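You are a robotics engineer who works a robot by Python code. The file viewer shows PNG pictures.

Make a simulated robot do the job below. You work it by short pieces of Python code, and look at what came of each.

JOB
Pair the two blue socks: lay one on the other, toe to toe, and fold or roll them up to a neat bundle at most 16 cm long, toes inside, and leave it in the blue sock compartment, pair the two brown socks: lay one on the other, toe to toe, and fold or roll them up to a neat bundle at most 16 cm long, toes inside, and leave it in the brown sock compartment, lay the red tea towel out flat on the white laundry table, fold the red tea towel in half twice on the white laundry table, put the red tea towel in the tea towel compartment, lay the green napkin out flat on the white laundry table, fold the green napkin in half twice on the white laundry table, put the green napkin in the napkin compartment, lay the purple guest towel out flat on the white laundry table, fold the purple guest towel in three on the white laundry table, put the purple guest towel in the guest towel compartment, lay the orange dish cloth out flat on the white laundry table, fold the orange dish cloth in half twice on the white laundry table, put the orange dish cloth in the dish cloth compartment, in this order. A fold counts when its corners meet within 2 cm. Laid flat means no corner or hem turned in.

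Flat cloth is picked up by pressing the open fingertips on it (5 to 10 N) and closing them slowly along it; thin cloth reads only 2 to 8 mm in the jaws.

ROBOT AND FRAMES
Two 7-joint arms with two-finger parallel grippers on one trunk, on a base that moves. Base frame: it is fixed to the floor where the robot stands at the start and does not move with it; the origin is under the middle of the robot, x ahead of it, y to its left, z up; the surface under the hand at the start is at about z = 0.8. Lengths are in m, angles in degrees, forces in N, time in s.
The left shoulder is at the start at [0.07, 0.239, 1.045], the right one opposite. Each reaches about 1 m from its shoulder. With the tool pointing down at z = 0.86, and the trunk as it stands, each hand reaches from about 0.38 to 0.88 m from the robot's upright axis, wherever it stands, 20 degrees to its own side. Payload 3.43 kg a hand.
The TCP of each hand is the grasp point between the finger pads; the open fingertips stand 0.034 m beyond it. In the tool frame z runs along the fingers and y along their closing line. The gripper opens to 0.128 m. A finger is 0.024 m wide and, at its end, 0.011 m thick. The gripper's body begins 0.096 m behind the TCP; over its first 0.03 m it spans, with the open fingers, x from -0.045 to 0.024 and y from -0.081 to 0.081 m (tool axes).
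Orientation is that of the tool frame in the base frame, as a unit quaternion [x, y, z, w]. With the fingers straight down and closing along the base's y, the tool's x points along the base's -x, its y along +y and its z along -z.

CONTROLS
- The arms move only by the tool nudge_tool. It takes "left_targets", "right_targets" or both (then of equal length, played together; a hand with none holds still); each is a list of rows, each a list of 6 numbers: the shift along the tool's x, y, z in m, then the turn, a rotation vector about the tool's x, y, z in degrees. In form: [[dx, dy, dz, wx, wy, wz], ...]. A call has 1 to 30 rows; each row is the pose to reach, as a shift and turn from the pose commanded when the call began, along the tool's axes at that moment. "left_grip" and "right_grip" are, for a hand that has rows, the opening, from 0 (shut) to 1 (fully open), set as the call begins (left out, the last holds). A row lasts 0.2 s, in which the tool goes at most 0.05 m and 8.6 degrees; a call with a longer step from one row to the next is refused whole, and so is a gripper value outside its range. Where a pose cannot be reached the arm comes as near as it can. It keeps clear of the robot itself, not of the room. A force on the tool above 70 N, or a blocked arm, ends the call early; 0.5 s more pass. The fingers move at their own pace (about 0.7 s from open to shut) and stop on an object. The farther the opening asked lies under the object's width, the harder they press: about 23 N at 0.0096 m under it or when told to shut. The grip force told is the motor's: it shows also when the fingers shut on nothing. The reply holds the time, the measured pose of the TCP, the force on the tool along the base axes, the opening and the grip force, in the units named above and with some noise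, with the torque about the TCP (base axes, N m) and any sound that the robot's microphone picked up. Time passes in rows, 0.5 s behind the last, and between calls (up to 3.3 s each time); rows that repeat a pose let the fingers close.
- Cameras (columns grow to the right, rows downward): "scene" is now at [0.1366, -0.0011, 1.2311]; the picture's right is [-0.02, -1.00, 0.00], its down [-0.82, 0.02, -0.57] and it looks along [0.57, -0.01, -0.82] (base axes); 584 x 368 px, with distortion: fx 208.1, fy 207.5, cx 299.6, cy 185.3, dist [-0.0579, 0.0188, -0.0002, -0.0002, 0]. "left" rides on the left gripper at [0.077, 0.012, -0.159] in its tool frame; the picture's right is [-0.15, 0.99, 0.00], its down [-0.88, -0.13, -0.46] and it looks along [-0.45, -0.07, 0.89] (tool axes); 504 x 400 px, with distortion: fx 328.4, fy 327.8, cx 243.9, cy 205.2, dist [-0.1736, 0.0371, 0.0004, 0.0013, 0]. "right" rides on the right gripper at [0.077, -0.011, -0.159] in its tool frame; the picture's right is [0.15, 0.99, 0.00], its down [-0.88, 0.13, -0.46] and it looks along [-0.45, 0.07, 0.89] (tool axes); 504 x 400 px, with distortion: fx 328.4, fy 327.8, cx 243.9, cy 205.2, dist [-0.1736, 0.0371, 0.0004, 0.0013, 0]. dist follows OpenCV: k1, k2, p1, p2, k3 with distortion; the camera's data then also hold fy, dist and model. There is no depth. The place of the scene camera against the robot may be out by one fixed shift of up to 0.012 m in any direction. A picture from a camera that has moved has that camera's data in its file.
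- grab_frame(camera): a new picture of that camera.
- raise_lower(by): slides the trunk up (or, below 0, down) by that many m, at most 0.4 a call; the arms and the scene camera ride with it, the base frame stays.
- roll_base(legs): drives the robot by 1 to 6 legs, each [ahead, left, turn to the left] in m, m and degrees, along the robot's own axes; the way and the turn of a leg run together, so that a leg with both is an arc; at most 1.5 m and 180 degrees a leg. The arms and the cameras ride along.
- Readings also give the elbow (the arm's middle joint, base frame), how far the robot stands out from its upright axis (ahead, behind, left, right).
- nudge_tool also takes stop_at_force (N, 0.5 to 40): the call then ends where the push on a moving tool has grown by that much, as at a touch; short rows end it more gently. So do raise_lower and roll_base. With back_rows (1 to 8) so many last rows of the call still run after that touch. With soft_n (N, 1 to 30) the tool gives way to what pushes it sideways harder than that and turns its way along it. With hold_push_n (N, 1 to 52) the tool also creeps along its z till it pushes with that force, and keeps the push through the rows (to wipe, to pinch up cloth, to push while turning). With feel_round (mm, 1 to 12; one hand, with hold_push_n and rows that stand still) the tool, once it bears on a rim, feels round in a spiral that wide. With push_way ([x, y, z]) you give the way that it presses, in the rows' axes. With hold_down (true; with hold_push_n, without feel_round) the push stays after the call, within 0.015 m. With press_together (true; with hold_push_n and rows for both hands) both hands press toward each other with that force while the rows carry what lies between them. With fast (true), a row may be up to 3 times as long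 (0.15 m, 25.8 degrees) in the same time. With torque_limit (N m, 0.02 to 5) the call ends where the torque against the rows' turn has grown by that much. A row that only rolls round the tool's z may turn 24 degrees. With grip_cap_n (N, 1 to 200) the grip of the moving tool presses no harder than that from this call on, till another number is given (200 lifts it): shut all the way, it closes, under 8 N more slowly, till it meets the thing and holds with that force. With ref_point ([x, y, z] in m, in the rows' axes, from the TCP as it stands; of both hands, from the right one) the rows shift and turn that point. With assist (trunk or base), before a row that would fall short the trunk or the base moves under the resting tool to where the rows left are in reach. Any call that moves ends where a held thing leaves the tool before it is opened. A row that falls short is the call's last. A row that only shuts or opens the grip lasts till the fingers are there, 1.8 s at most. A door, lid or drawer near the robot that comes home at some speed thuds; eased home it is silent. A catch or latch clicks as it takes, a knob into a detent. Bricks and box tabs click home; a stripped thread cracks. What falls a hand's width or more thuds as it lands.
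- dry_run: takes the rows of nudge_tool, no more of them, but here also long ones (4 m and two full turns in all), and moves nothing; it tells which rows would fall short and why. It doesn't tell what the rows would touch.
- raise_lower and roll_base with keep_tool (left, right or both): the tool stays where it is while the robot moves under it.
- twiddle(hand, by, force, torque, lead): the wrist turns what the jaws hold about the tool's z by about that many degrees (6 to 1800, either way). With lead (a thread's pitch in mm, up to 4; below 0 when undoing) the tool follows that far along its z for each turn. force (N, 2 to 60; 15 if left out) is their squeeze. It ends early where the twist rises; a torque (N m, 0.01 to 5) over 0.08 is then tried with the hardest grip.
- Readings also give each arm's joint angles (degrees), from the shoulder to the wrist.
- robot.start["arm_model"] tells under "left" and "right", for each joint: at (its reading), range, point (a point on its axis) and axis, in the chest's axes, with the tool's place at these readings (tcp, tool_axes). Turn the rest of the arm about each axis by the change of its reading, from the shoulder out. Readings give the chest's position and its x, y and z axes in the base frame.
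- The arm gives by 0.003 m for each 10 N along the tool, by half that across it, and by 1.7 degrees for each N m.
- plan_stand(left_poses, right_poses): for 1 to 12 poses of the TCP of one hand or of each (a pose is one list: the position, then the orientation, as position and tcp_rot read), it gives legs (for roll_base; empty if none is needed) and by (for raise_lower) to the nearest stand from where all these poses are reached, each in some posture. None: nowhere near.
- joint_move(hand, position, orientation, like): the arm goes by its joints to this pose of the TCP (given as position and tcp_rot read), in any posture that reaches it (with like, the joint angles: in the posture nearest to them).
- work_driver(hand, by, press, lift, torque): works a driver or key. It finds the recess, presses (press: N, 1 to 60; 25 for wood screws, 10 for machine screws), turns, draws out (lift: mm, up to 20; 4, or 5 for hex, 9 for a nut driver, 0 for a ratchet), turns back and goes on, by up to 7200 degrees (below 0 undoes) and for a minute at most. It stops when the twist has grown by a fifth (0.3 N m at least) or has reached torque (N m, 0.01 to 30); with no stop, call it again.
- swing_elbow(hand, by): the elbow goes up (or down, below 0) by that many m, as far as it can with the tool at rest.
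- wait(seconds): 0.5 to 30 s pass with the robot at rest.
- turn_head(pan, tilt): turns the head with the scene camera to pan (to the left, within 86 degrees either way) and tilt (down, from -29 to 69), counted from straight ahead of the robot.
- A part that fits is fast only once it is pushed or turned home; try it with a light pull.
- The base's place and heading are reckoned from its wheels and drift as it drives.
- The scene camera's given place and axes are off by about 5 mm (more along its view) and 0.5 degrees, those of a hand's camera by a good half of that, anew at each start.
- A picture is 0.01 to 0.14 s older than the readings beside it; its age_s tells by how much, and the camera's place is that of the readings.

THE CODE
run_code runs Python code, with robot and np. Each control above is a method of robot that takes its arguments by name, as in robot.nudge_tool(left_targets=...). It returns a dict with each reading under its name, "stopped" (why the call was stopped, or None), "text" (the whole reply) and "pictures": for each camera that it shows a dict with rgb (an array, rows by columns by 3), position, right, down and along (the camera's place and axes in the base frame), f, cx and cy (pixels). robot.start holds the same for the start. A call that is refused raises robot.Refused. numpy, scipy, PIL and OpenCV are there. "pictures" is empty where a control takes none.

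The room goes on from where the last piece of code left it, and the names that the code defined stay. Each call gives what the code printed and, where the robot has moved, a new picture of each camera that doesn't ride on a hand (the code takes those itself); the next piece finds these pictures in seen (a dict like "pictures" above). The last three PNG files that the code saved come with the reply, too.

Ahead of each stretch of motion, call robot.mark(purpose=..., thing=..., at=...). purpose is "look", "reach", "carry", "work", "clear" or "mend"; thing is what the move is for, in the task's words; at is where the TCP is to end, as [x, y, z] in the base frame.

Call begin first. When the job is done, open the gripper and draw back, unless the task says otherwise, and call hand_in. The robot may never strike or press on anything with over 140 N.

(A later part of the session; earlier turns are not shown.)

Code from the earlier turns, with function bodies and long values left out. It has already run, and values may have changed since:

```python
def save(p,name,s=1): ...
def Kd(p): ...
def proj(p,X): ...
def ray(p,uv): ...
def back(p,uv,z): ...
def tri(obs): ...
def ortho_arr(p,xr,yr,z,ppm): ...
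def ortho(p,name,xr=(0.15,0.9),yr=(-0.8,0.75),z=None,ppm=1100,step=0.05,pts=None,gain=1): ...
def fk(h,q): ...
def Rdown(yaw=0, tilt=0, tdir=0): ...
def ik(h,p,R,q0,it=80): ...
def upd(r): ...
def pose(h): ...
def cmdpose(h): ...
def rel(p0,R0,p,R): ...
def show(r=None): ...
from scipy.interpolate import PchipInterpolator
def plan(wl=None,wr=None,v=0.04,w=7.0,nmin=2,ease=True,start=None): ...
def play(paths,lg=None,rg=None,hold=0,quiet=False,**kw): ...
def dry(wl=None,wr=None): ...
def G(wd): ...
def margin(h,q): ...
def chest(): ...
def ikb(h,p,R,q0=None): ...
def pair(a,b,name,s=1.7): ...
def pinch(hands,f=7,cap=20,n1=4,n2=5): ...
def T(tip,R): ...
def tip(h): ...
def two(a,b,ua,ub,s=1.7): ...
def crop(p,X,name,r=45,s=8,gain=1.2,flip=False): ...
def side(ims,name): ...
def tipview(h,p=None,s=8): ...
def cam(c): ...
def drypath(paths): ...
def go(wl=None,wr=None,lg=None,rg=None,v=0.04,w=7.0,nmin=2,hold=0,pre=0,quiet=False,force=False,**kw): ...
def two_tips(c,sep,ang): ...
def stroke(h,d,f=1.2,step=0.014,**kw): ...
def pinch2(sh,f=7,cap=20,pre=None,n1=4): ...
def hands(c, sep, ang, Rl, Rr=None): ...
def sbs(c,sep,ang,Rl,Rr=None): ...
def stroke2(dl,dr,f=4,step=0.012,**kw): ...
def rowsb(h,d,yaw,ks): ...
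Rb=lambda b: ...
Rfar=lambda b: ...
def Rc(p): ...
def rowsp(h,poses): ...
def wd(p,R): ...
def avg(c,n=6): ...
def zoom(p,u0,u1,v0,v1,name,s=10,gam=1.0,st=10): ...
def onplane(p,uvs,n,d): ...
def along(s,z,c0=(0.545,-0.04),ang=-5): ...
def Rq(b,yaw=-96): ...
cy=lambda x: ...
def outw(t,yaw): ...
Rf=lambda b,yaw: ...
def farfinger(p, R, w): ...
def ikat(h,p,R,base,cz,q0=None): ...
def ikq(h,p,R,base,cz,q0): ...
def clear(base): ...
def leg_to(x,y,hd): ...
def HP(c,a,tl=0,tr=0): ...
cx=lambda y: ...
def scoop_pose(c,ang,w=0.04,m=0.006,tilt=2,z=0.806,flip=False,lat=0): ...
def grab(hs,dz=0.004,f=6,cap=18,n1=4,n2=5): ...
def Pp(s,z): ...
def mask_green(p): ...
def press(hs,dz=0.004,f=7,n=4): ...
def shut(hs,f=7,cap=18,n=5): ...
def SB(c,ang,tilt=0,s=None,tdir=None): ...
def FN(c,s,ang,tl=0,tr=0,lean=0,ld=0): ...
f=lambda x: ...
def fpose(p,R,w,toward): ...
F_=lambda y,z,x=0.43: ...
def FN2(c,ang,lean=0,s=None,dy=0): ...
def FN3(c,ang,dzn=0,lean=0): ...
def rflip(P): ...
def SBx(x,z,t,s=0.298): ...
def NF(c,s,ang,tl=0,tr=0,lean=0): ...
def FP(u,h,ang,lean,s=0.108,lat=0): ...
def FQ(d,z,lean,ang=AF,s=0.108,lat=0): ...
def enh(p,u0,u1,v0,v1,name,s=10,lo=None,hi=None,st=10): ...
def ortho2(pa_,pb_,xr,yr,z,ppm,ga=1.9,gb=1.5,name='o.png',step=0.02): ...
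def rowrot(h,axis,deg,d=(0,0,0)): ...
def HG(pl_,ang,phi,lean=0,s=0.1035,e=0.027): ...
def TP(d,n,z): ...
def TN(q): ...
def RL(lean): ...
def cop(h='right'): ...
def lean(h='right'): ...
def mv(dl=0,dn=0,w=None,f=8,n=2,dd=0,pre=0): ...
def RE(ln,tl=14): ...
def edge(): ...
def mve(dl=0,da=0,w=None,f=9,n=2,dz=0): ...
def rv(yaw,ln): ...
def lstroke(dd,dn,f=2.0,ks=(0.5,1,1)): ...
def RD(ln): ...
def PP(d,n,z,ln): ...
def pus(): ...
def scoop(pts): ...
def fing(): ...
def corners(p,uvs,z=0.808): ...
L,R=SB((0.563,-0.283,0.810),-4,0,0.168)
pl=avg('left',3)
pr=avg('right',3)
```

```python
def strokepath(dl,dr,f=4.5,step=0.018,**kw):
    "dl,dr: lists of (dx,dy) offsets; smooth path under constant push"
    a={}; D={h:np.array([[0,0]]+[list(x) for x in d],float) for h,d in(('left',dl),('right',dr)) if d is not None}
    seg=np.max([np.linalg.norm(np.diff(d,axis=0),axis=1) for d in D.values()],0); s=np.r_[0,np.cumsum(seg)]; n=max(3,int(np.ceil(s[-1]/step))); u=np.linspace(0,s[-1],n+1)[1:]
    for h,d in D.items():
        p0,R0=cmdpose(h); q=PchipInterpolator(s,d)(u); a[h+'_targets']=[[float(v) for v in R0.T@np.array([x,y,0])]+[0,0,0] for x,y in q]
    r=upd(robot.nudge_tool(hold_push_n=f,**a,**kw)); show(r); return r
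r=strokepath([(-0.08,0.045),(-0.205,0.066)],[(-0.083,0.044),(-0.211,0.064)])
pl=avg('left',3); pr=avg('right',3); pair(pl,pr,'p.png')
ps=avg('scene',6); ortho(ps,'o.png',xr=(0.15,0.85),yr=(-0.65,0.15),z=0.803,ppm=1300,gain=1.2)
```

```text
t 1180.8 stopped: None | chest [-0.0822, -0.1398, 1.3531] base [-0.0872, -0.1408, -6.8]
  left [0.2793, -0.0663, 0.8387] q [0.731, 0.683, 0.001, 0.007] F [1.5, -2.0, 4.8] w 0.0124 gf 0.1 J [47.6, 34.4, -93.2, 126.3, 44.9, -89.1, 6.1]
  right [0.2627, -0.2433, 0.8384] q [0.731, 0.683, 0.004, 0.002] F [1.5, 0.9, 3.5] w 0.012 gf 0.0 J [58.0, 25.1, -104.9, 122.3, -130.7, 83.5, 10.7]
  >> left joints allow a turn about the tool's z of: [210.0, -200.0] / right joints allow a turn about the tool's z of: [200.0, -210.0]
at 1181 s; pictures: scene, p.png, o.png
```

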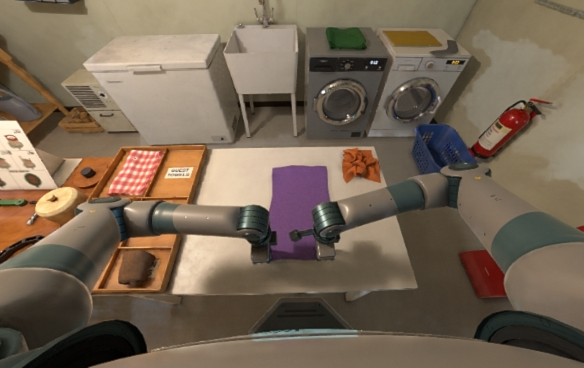

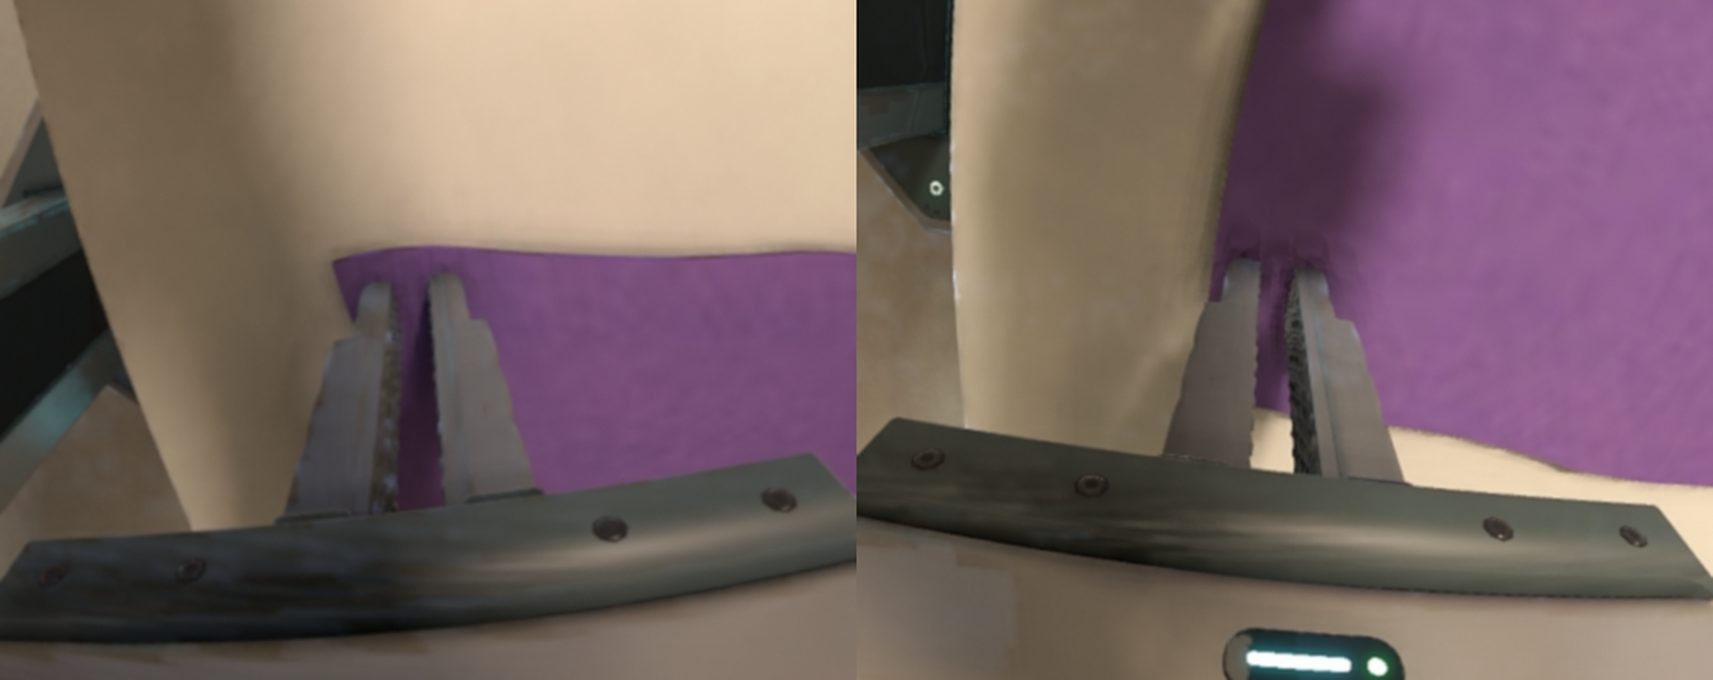

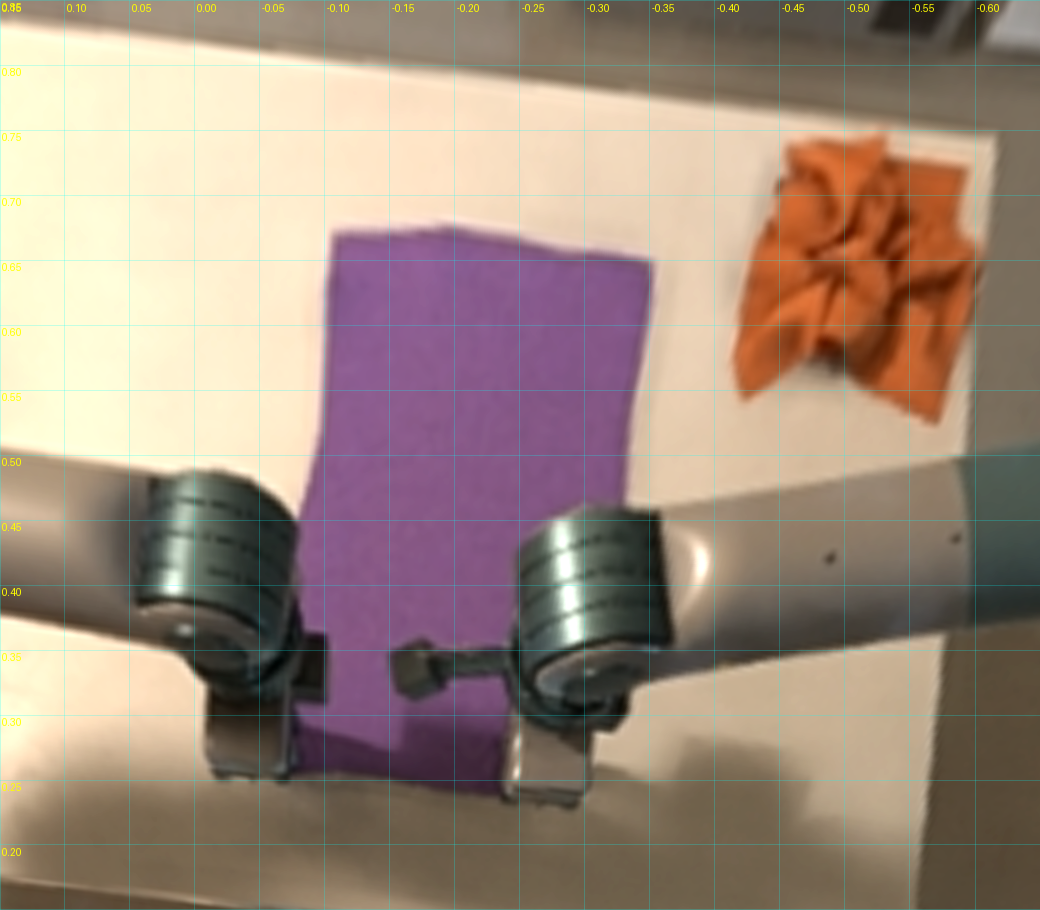

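```python
robot.mark(purpose='reach',thing='purple guest towel: fold in three',at=[0.535,-0.133,0.84])
pL,RL_=cmdpose('left'); pR,RR_=cmdpose('right')
L,R=SB((0.455,-0.200,0.965),-6,0,0.176)
r=go([(pL+[0.003,0,0.03],RL_),L],[(pR+[0.003,0,0.03],RR_),R],v=0.04)
pl=avg('left',5); pr=avg('right',5); ps=avg('scene',6)
pair(pl,pr,'p.png')
ortho2(pl,pr,(0.2,0.72),(-0.4,0.0),0.804,2000,1.2,1.0)
print({k:v for k,v in r.items() if 'stand' in k or 'elbow' in k})
```

```text
t 1183.0 stopped: None | chest [-0.0791, -0.1402, 1.3553] base [-0.0873, -0.1408, -6.8]
  left [0.4633, -0.1134, 0.9975] q [0.743, 0.669, -0.003, -0.003] F [-0.3, -0.2, 0.2] w 0.0124 gf 0.2 J [67.6, 27.9, -79.2, 108.4, 71.4, -96.0, -11.6]
  right [0.444, -0.287, 0.9982] q [0.742, 0.671, -0.004, -0.002] F [0.0, -0.6, -0.5] w 0.0121 gf 0.1 J [76.1, 27.6, -90.3, 107.6, -103.6, 87.5, -10.7]
  >> left joints allow a turn about the tool's z of: [160.0, -190.0] / right joints allow a turn about the tool's z of: [190.0, -160.0]
{'left_elbow': [0.3978, 0.2194, 1.2093], 'right_elbow': [0.3182, -0.5979, 1.261], 'stands out': [0.611, 0.299, 0.483, 0.473]}
at 1183 s; pictures: scene, p.png, o.png
```

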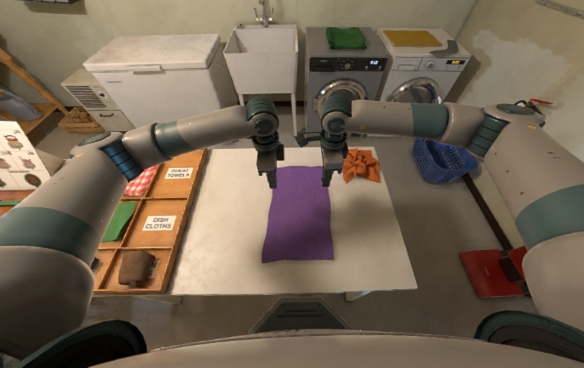

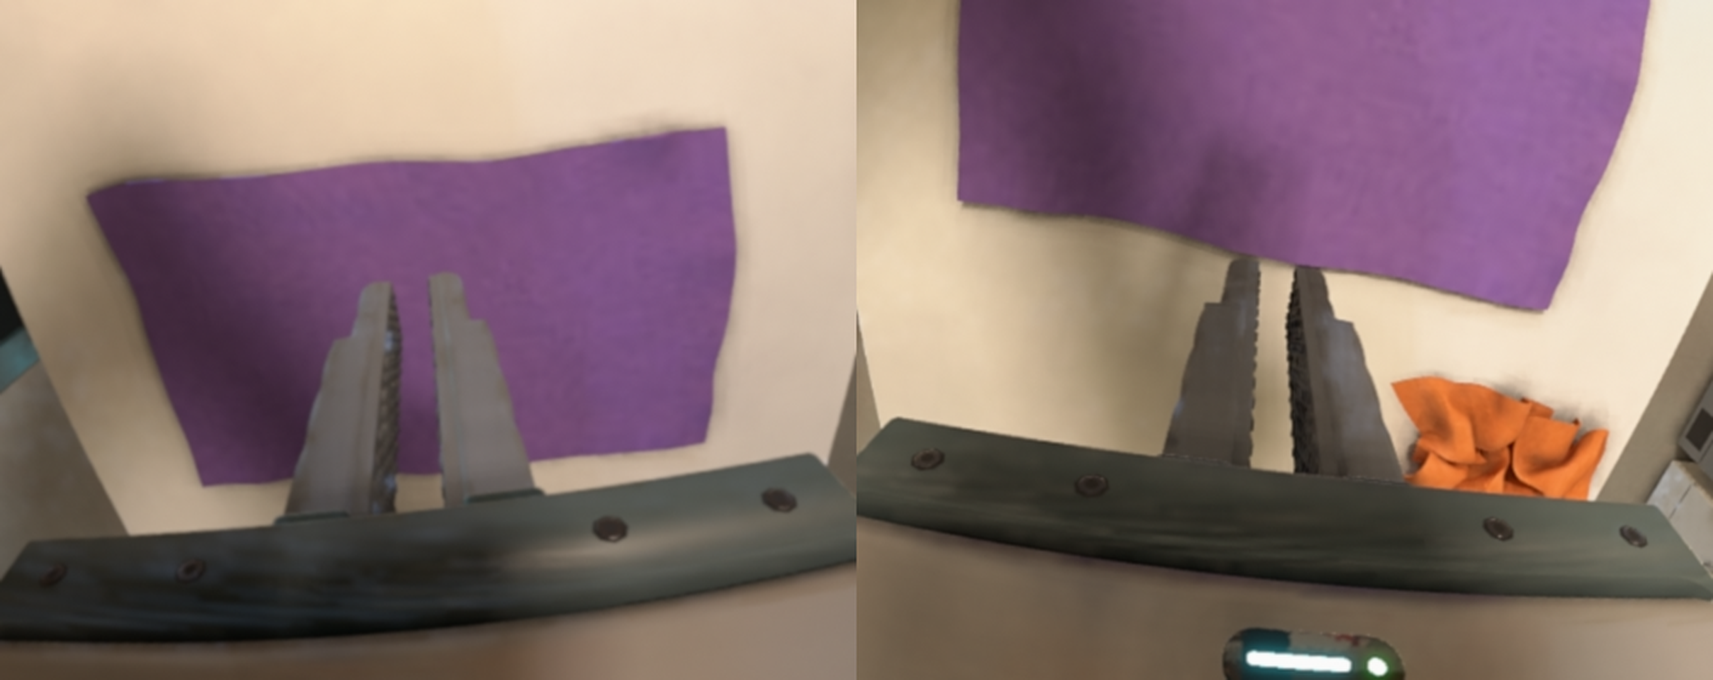

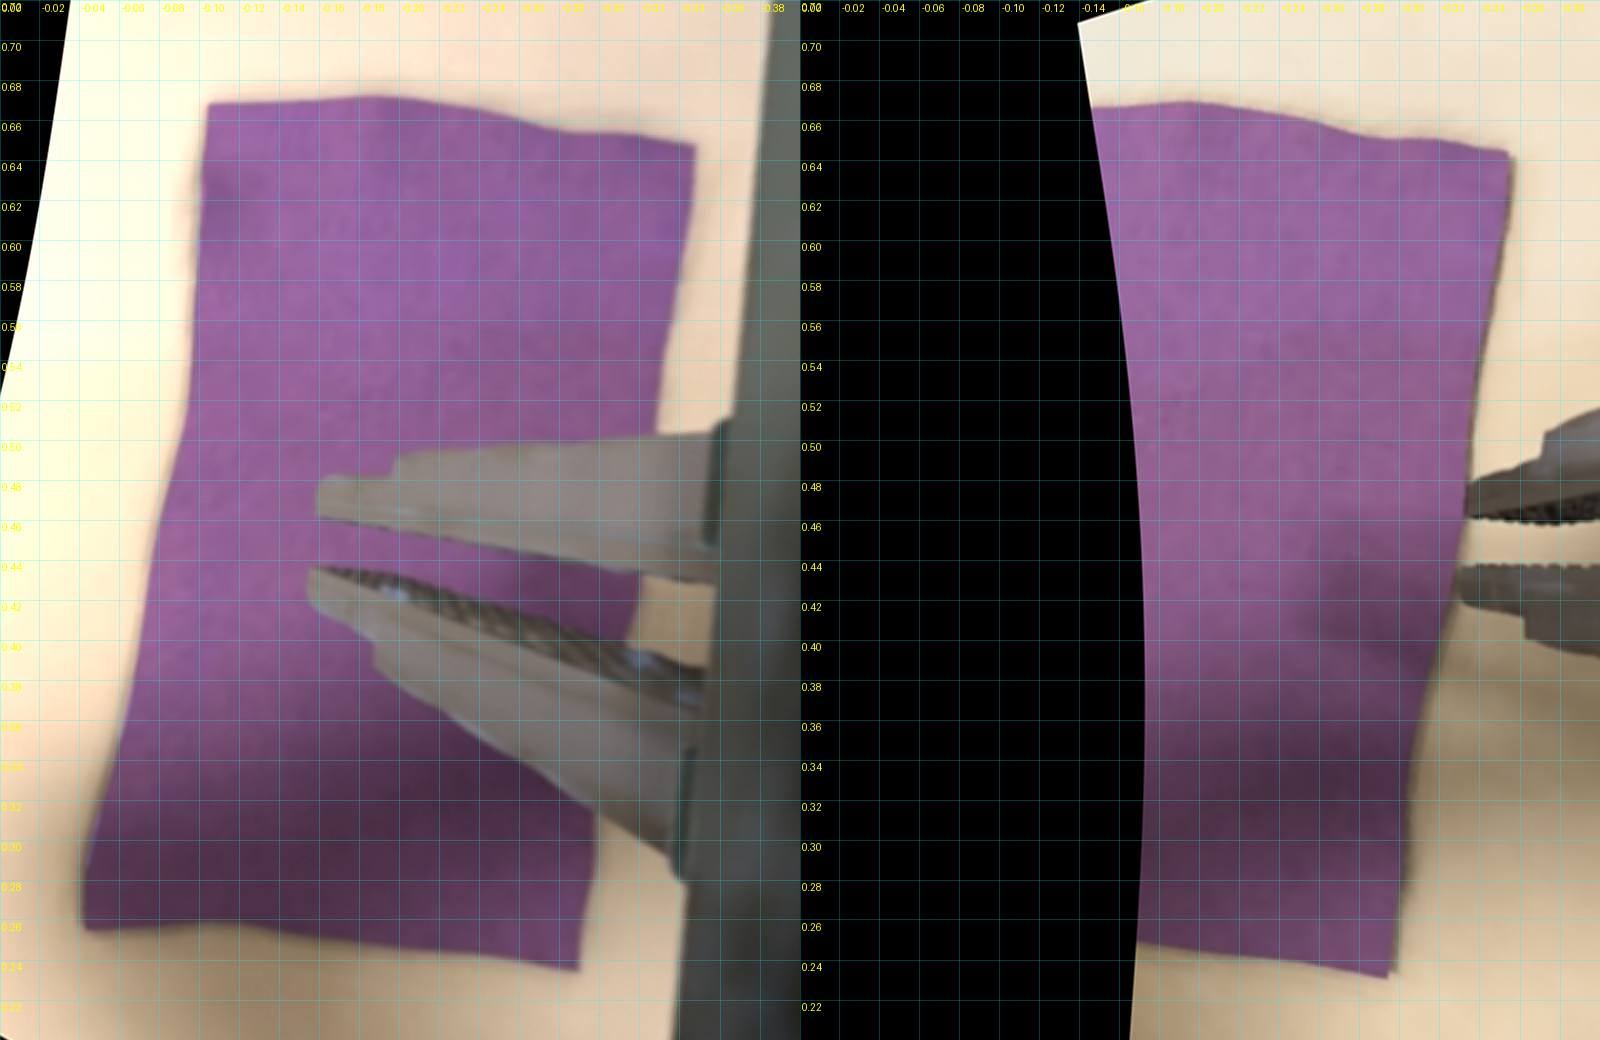

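```python
L,R=SB((0.5228,-0.2140,0.809),-5.7,0,0.168)
print(L[0],R[0])
Lh,Rh=SB((0.5228,-0.2140,0.85),-5.7,0,0.168)
r=go([Lh,L],[Rh,R],lg=G(0.05),rg=G(0.05),v=0.035)
r=press(['left','right'],0.004,8,4)
pl=avg('left',3); pr=avg('right',3); pair(pl,pr,'p.png')
print(tip('left'),tip('right'))
```

```text
[ 0.5311 -0.1304  0.843 ] [ 0.5145 -0.2976  0.843 ]
t 1185.0 stopped: None | chest [-0.0784, -0.1403, 1.3516] base [-0.0873, -0.1408, -6.8]
  left [0.5338, -0.1306, 0.8416] q [0.743, 0.669, 0.0, -0.001] F [0.0, -0.1, 0.0] w 0.0506 gf 0.0 J [59.9, 20.6, -84.3, 82.1, 62.4, -81.0, -27.0]
  right [0.5167, -0.2977, 0.8431] q [0.741, 0.671, 0.0, 0.003] F [0.1, 0.9, 0.7] w 0.0499 gf 0.1 J [66.7, 21.0, -95.5, 81.8, -110.8, 73.8, -26.0]
  >> left joints allow a turn about the tool's z of: [150.0, -250.0] / right joints allow a turn about the tool's z of: [230.0, -150.0]
left [ 0.5328 -0.1306  0.8376] F [-0.3  0.1 11.2] mean [0.15 1.24 9.58] tq [0.09 0.1  0.01] centre of pressure -0.008 0.0077 zaxis [ 0.0013 -0.0015 -1.    ]
right [ 0.517  -0.2984  0.8366] F [-0.8 -2.  10.4] mean [-0.21 -1.26  8.02] tq [-0.04  0.1  -0.02] centre of pressure -0.007 0.0027 zaxis [ 0.0054 -0.0059 -1.    ]
[ 0.5328 -0.1307  0.8036] [ 0.5172 -0.2986  0.8026]
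at 1186 s; pictures: scene, p.png
```

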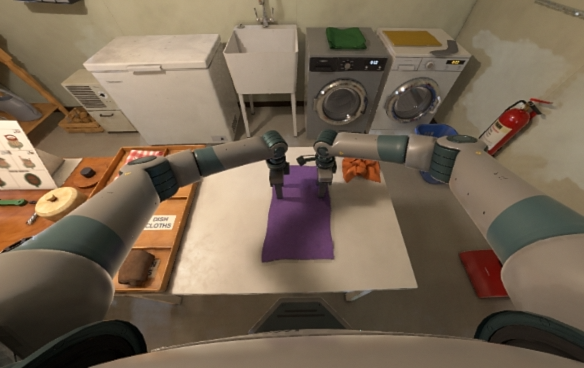

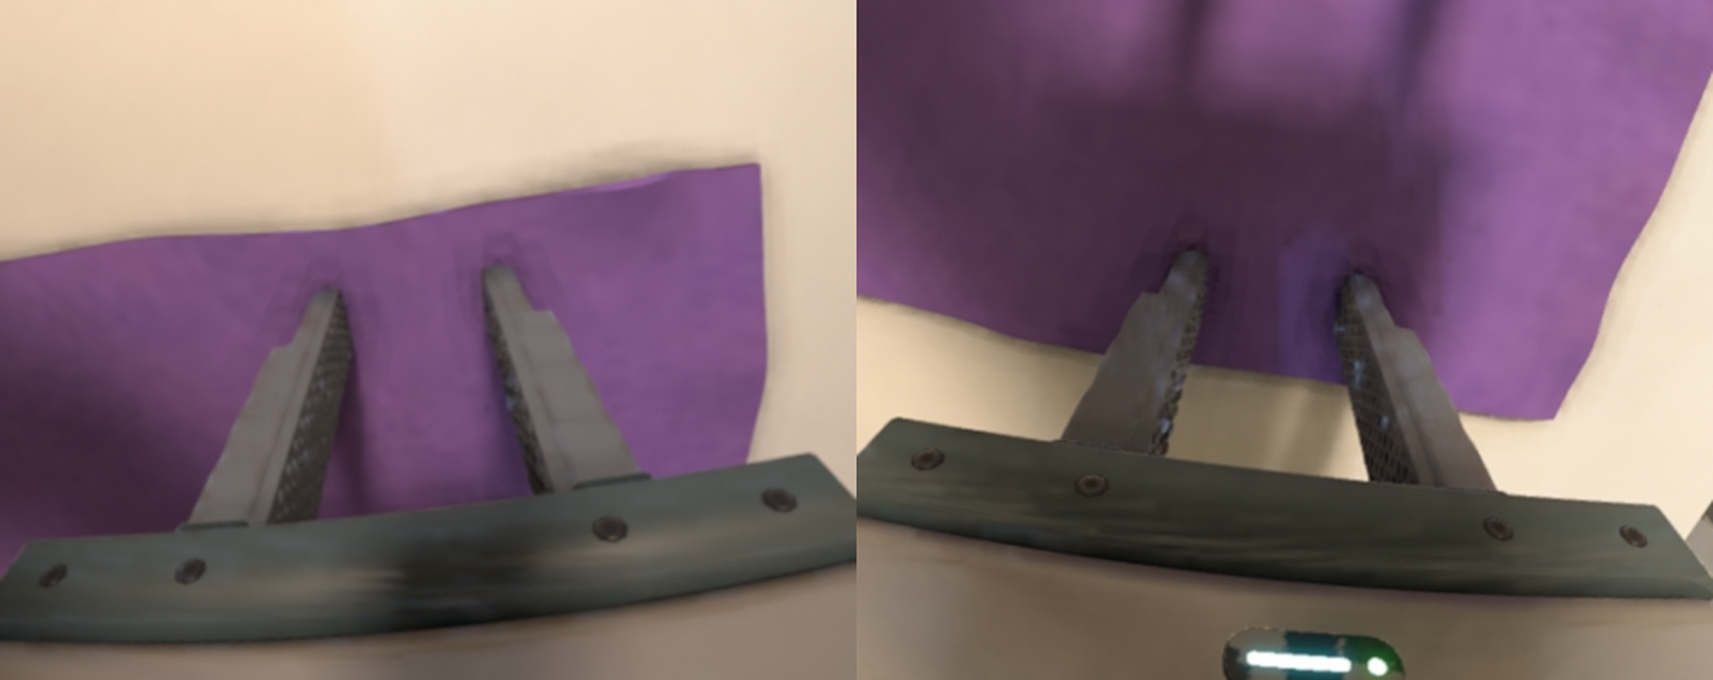

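```python
r=shut(['left','right'],7,18,5)
pl=avg('left',3); pr=avg('right',3); ps=avg('scene',6); pair(pl,pr,'p.png')
ortho(ps,'o.png',xr=(0.2,0.72),yr=(-0.42,0.02),z=0.804,ppm=1800,gain=1.3,step=0.02)
```

```text
t 1188.7 stopped: None | chest [-0.0819, -0.1407, 1.3522] base [-0.0873, -0.1408, -6.8]
  left [0.533, -0.129, 0.8377] q [0.743, 0.67, -0.001, 0.001] F [-1.7, 0.3, 7.6] w 0.005 gf 23.4 J [59.4, 20.4, -84.2, 81.3, 62.3, -80.6, -27.6]
  right [0.5177, -0.2972, 0.8384] q [0.742, 0.671, -0.001, 0.001] F [-3.5, 0.6, 7.3] w 0.005 gf 22.7 J [66.3, 20.6, -95.5, 80.7, -110.7, 73.3, -26.7]
  >> left joints allow a turn about the tool's z of: [150.0, -250.0] / right joints allow a turn about the tool's z of: [230.0, -150.0]
at 1189 s; pictures: scene, p.png, o.png
```

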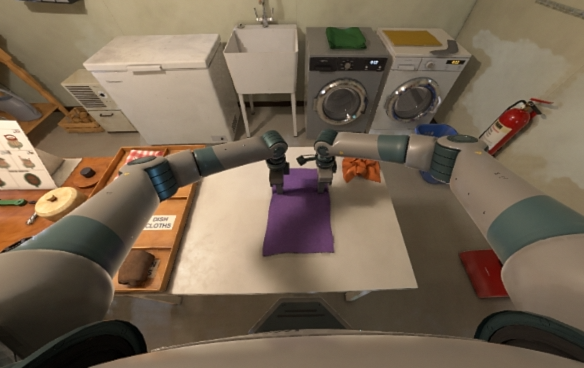

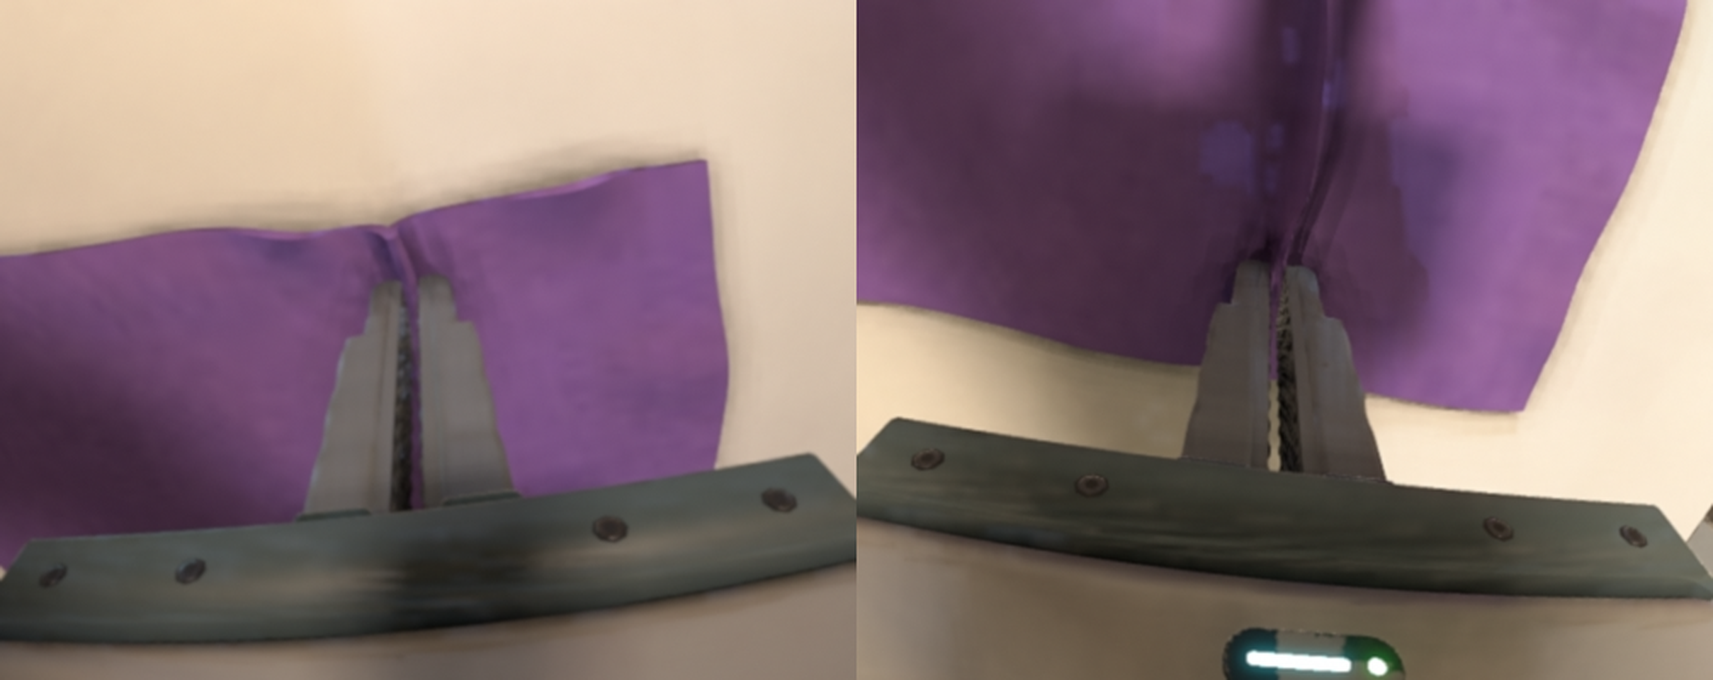

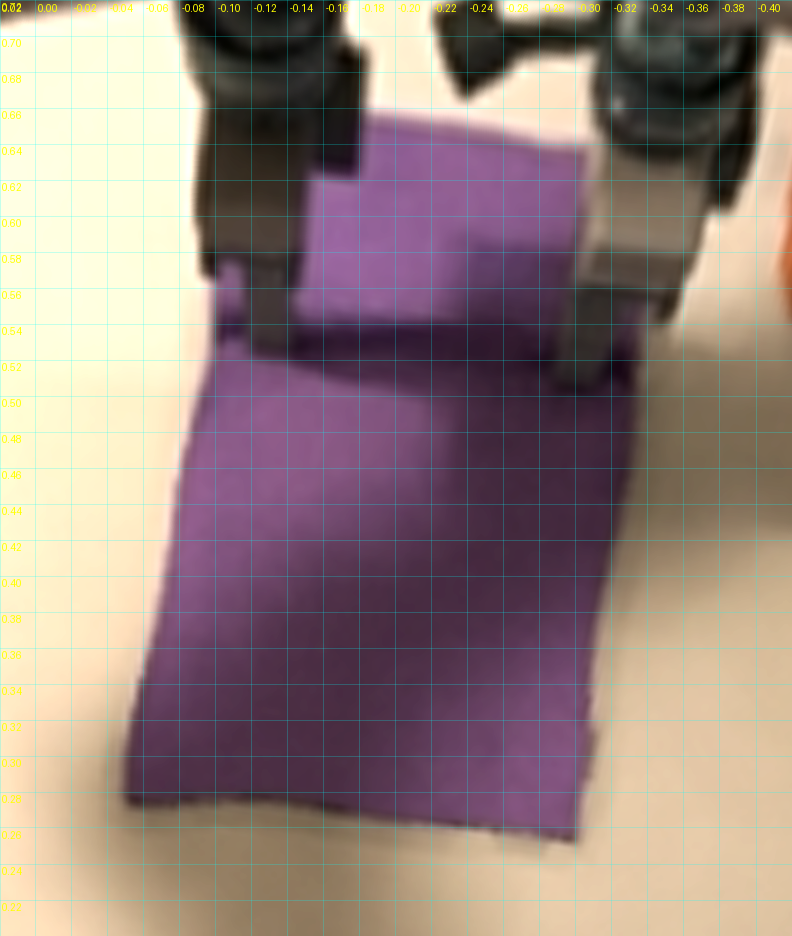

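```python
print(back(pl,[(415.3,94.1)],0.804),back(pr,[(392.4,241.2)],0.804))
ortho2(pl,pr,(0.40,0.70),(-0.38,-0.05),0.804,2600,1.2,1.2)
print(tip('left'),tip('right'))
```

```text
[[ 0.6466 -0.1016  0.804 ]] [[ 0.6281 -0.3471  0.804 ]]
[ 0.533  -0.1291  0.8037] [ 0.5177 -0.2973  0.8044]
at 1189 s; pictures: o.png
```

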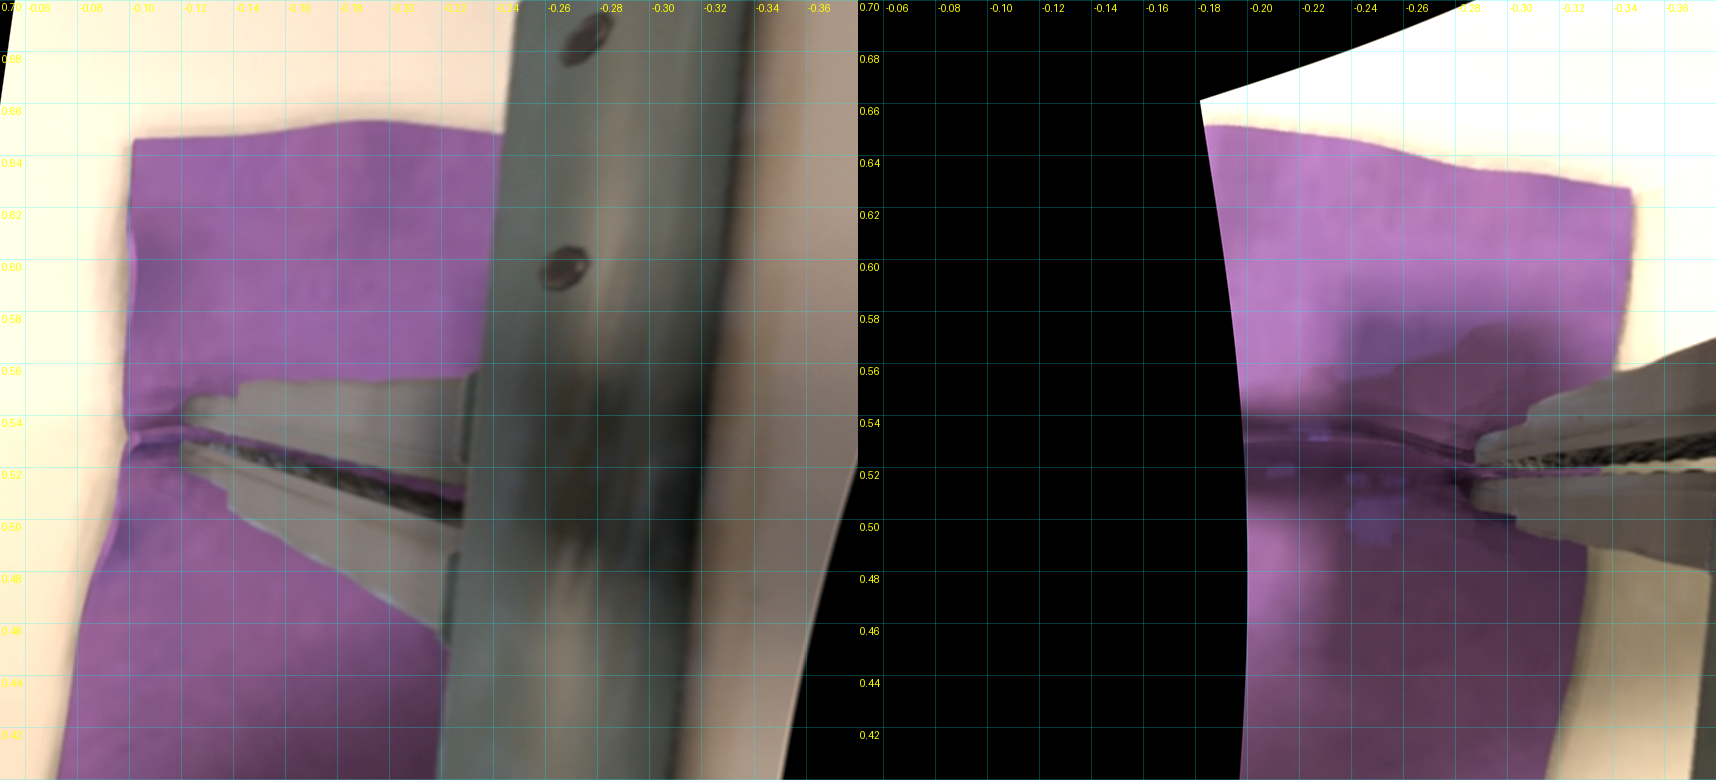

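```python
robot.mark(purpose='work',thing='purple guest towel: fold in three',at=[0.28,-0.088,0.846])
P0=np.array([0.5253,-0.2132]); P1=np.array([0.283,-0.1725])
W=[(0.06,0.828,-3,0.169),(0.2,0.866,-6,0.170),(0.36,0.903,-4,0.172),(0.5,0.915,2,0.173),(0.66,0.898,10,0.173),(0.82,0.862,18,0.173),(0.92,0.838,23,0.173)]
wl=[];wr=[]
for t,z,tl,s in W:
    c=P0+(P1-P0)*t; L,R=SB((c[0],c[1],z),-5.3,tl,s); wl.append(L); wr.append(R)
r=go(wl,wr,v=0.022,w=4)
pl=avg('left',4); pr=avg('right',4); ps=avg('scene',6); pair(pl,pr,'p.png')
ortho2(pl,pr,(0.2,0.48),(-0.36,-0.0),0.804,2300,1.3,1.3)
print(tip('left'),tip('right'))
```

```text
t 1192.7 stopped: None | chest [-0.0817, -0.1408, 1.3555] base [-0.0872, -0.1408, -6.8]
  left [0.2958, -0.0894, 0.8698] q [0.724, 0.661, 0.135, 0.146] F [-0.5, 0.2, -0.5] w 0.0045 gf 22.4 J [47.3, 29.2, -100.8, 133.7, 19.1, -101.0, 14.9]
  right [0.2804, -0.2617, 0.8672] q [0.725, 0.658, 0.137, 0.15] F [0.1, 0.7, 0.0] w 0.0046 gf 23.1 J [56.2, 25.4, -110.8, 132.5, -158.0, 96.6, 22.0]
  >> left joints allow a turn about the tool's z of: [230.0, -250.0] / right joints allow a turn about the tool's z of: [170.0, -230.0]
[ 0.309  -0.0905  0.8385] [ 0.2939 -0.263   0.836 ]
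at 1193 s; pictures: scene, p.png, o.png
```

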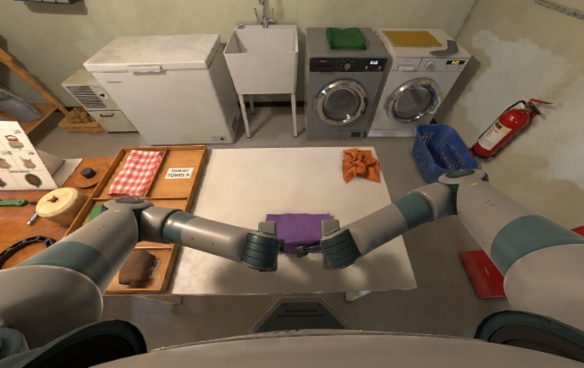

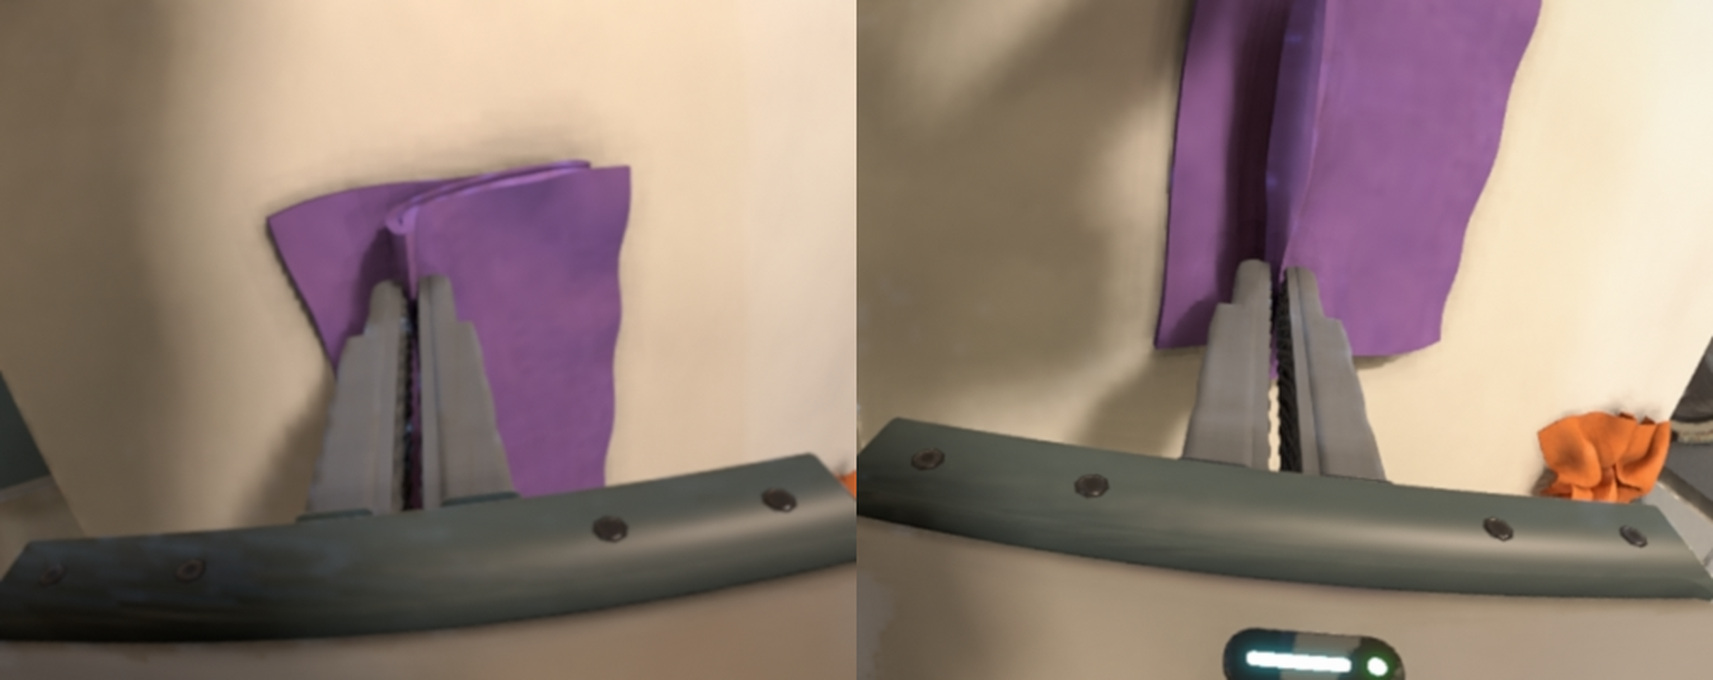

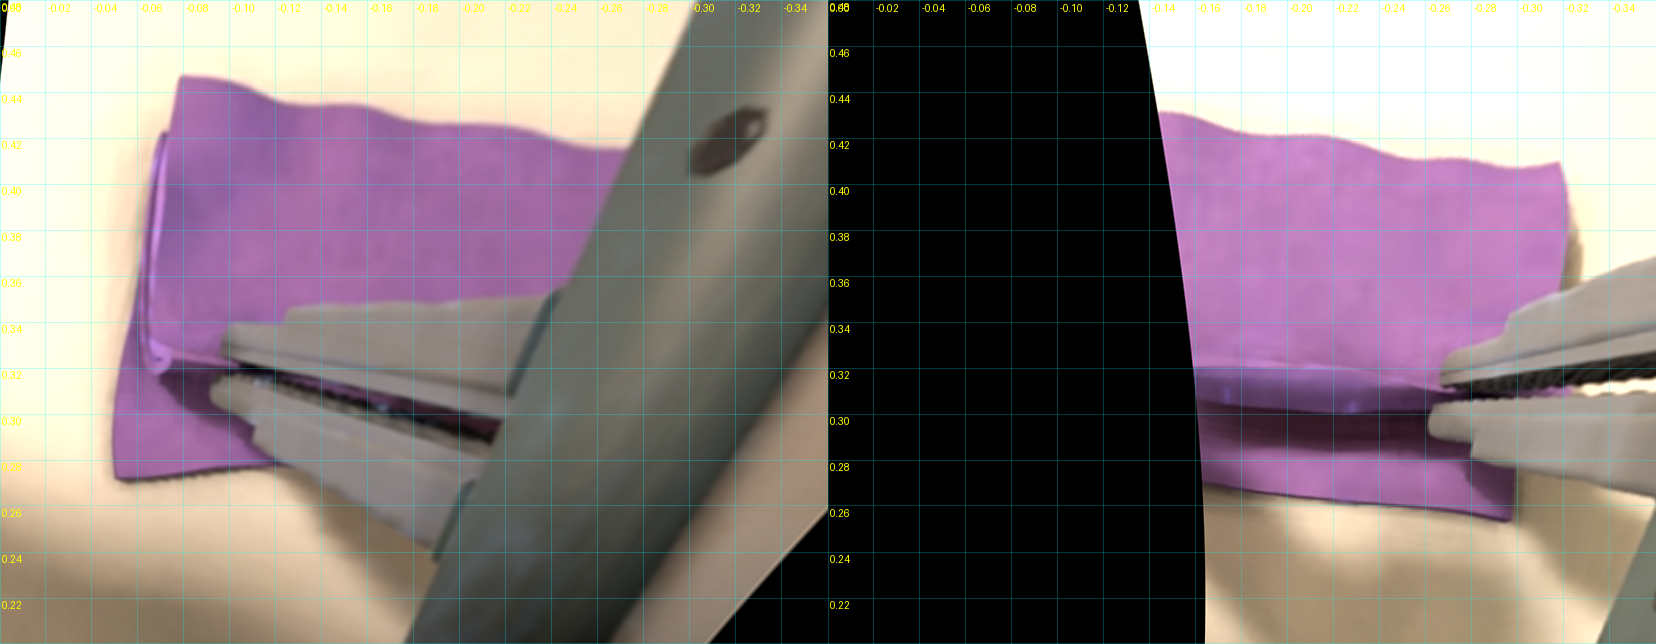

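```python
pl=avg('left',8); pr=avg('right',8)
zoom(pl,145,385,80,180,'z.png',s=7,gam=0.9)
zoom(pr,160,360,150,240,'z2.png',s=8,gam=0.9)
print(pl['position'],pr['position'])
for z in (0.804,0.812,0.82): print(z,back(pl,[(370.5,97.5),(347,95),(157.5,127)],z).round(4).tolist(),back(pr,[(343,201),(175,204)],z).round(4).tolist())
for z in (0.83,0.84,0.85): print(z,back(pl,[(228,129)],z).round(4).tolist())
ps=avg('scene',8); zoom(ps,255,345,205,260,'z3.png',s=14,gam=0.7)
```

```text
[ 0.2514 -0.0098  1.0205] [ 0.2126 -0.1776  1.009 ]
0.804 [[0.4477, -0.0783, 0.804], [0.4232, -0.0702, 0.804], [0.2729, -0.0497, 0.804]] [[0.4105, -0.3192, 0.804], [0.2534, -0.2962, 0.804]]
0.812 [[0.4404, -0.0758, 0.812], [0.4168, -0.068, 0.812], [0.2721, -0.0482, 0.812]] [[0.4028, -0.3137, 0.812], [0.2518, -0.2916, 0.812]]
0.82 [[0.4332, -0.0733, 0.82], [0.4105, -0.0658, 0.82], [0.2713, -0.0468, 0.82]] [[0.3951, -0.3082, 0.82], [0.2502, -0.2869, 0.82]]
0.83 [[0.3107, -0.0598, 0.83]]
0.84 [[0.3076, -0.0572, 0.84]]
0.85 [[0.3045, -0.0545, 0.85]]
at 1193 s; pictures: z.png, z2.png, z3.png
```

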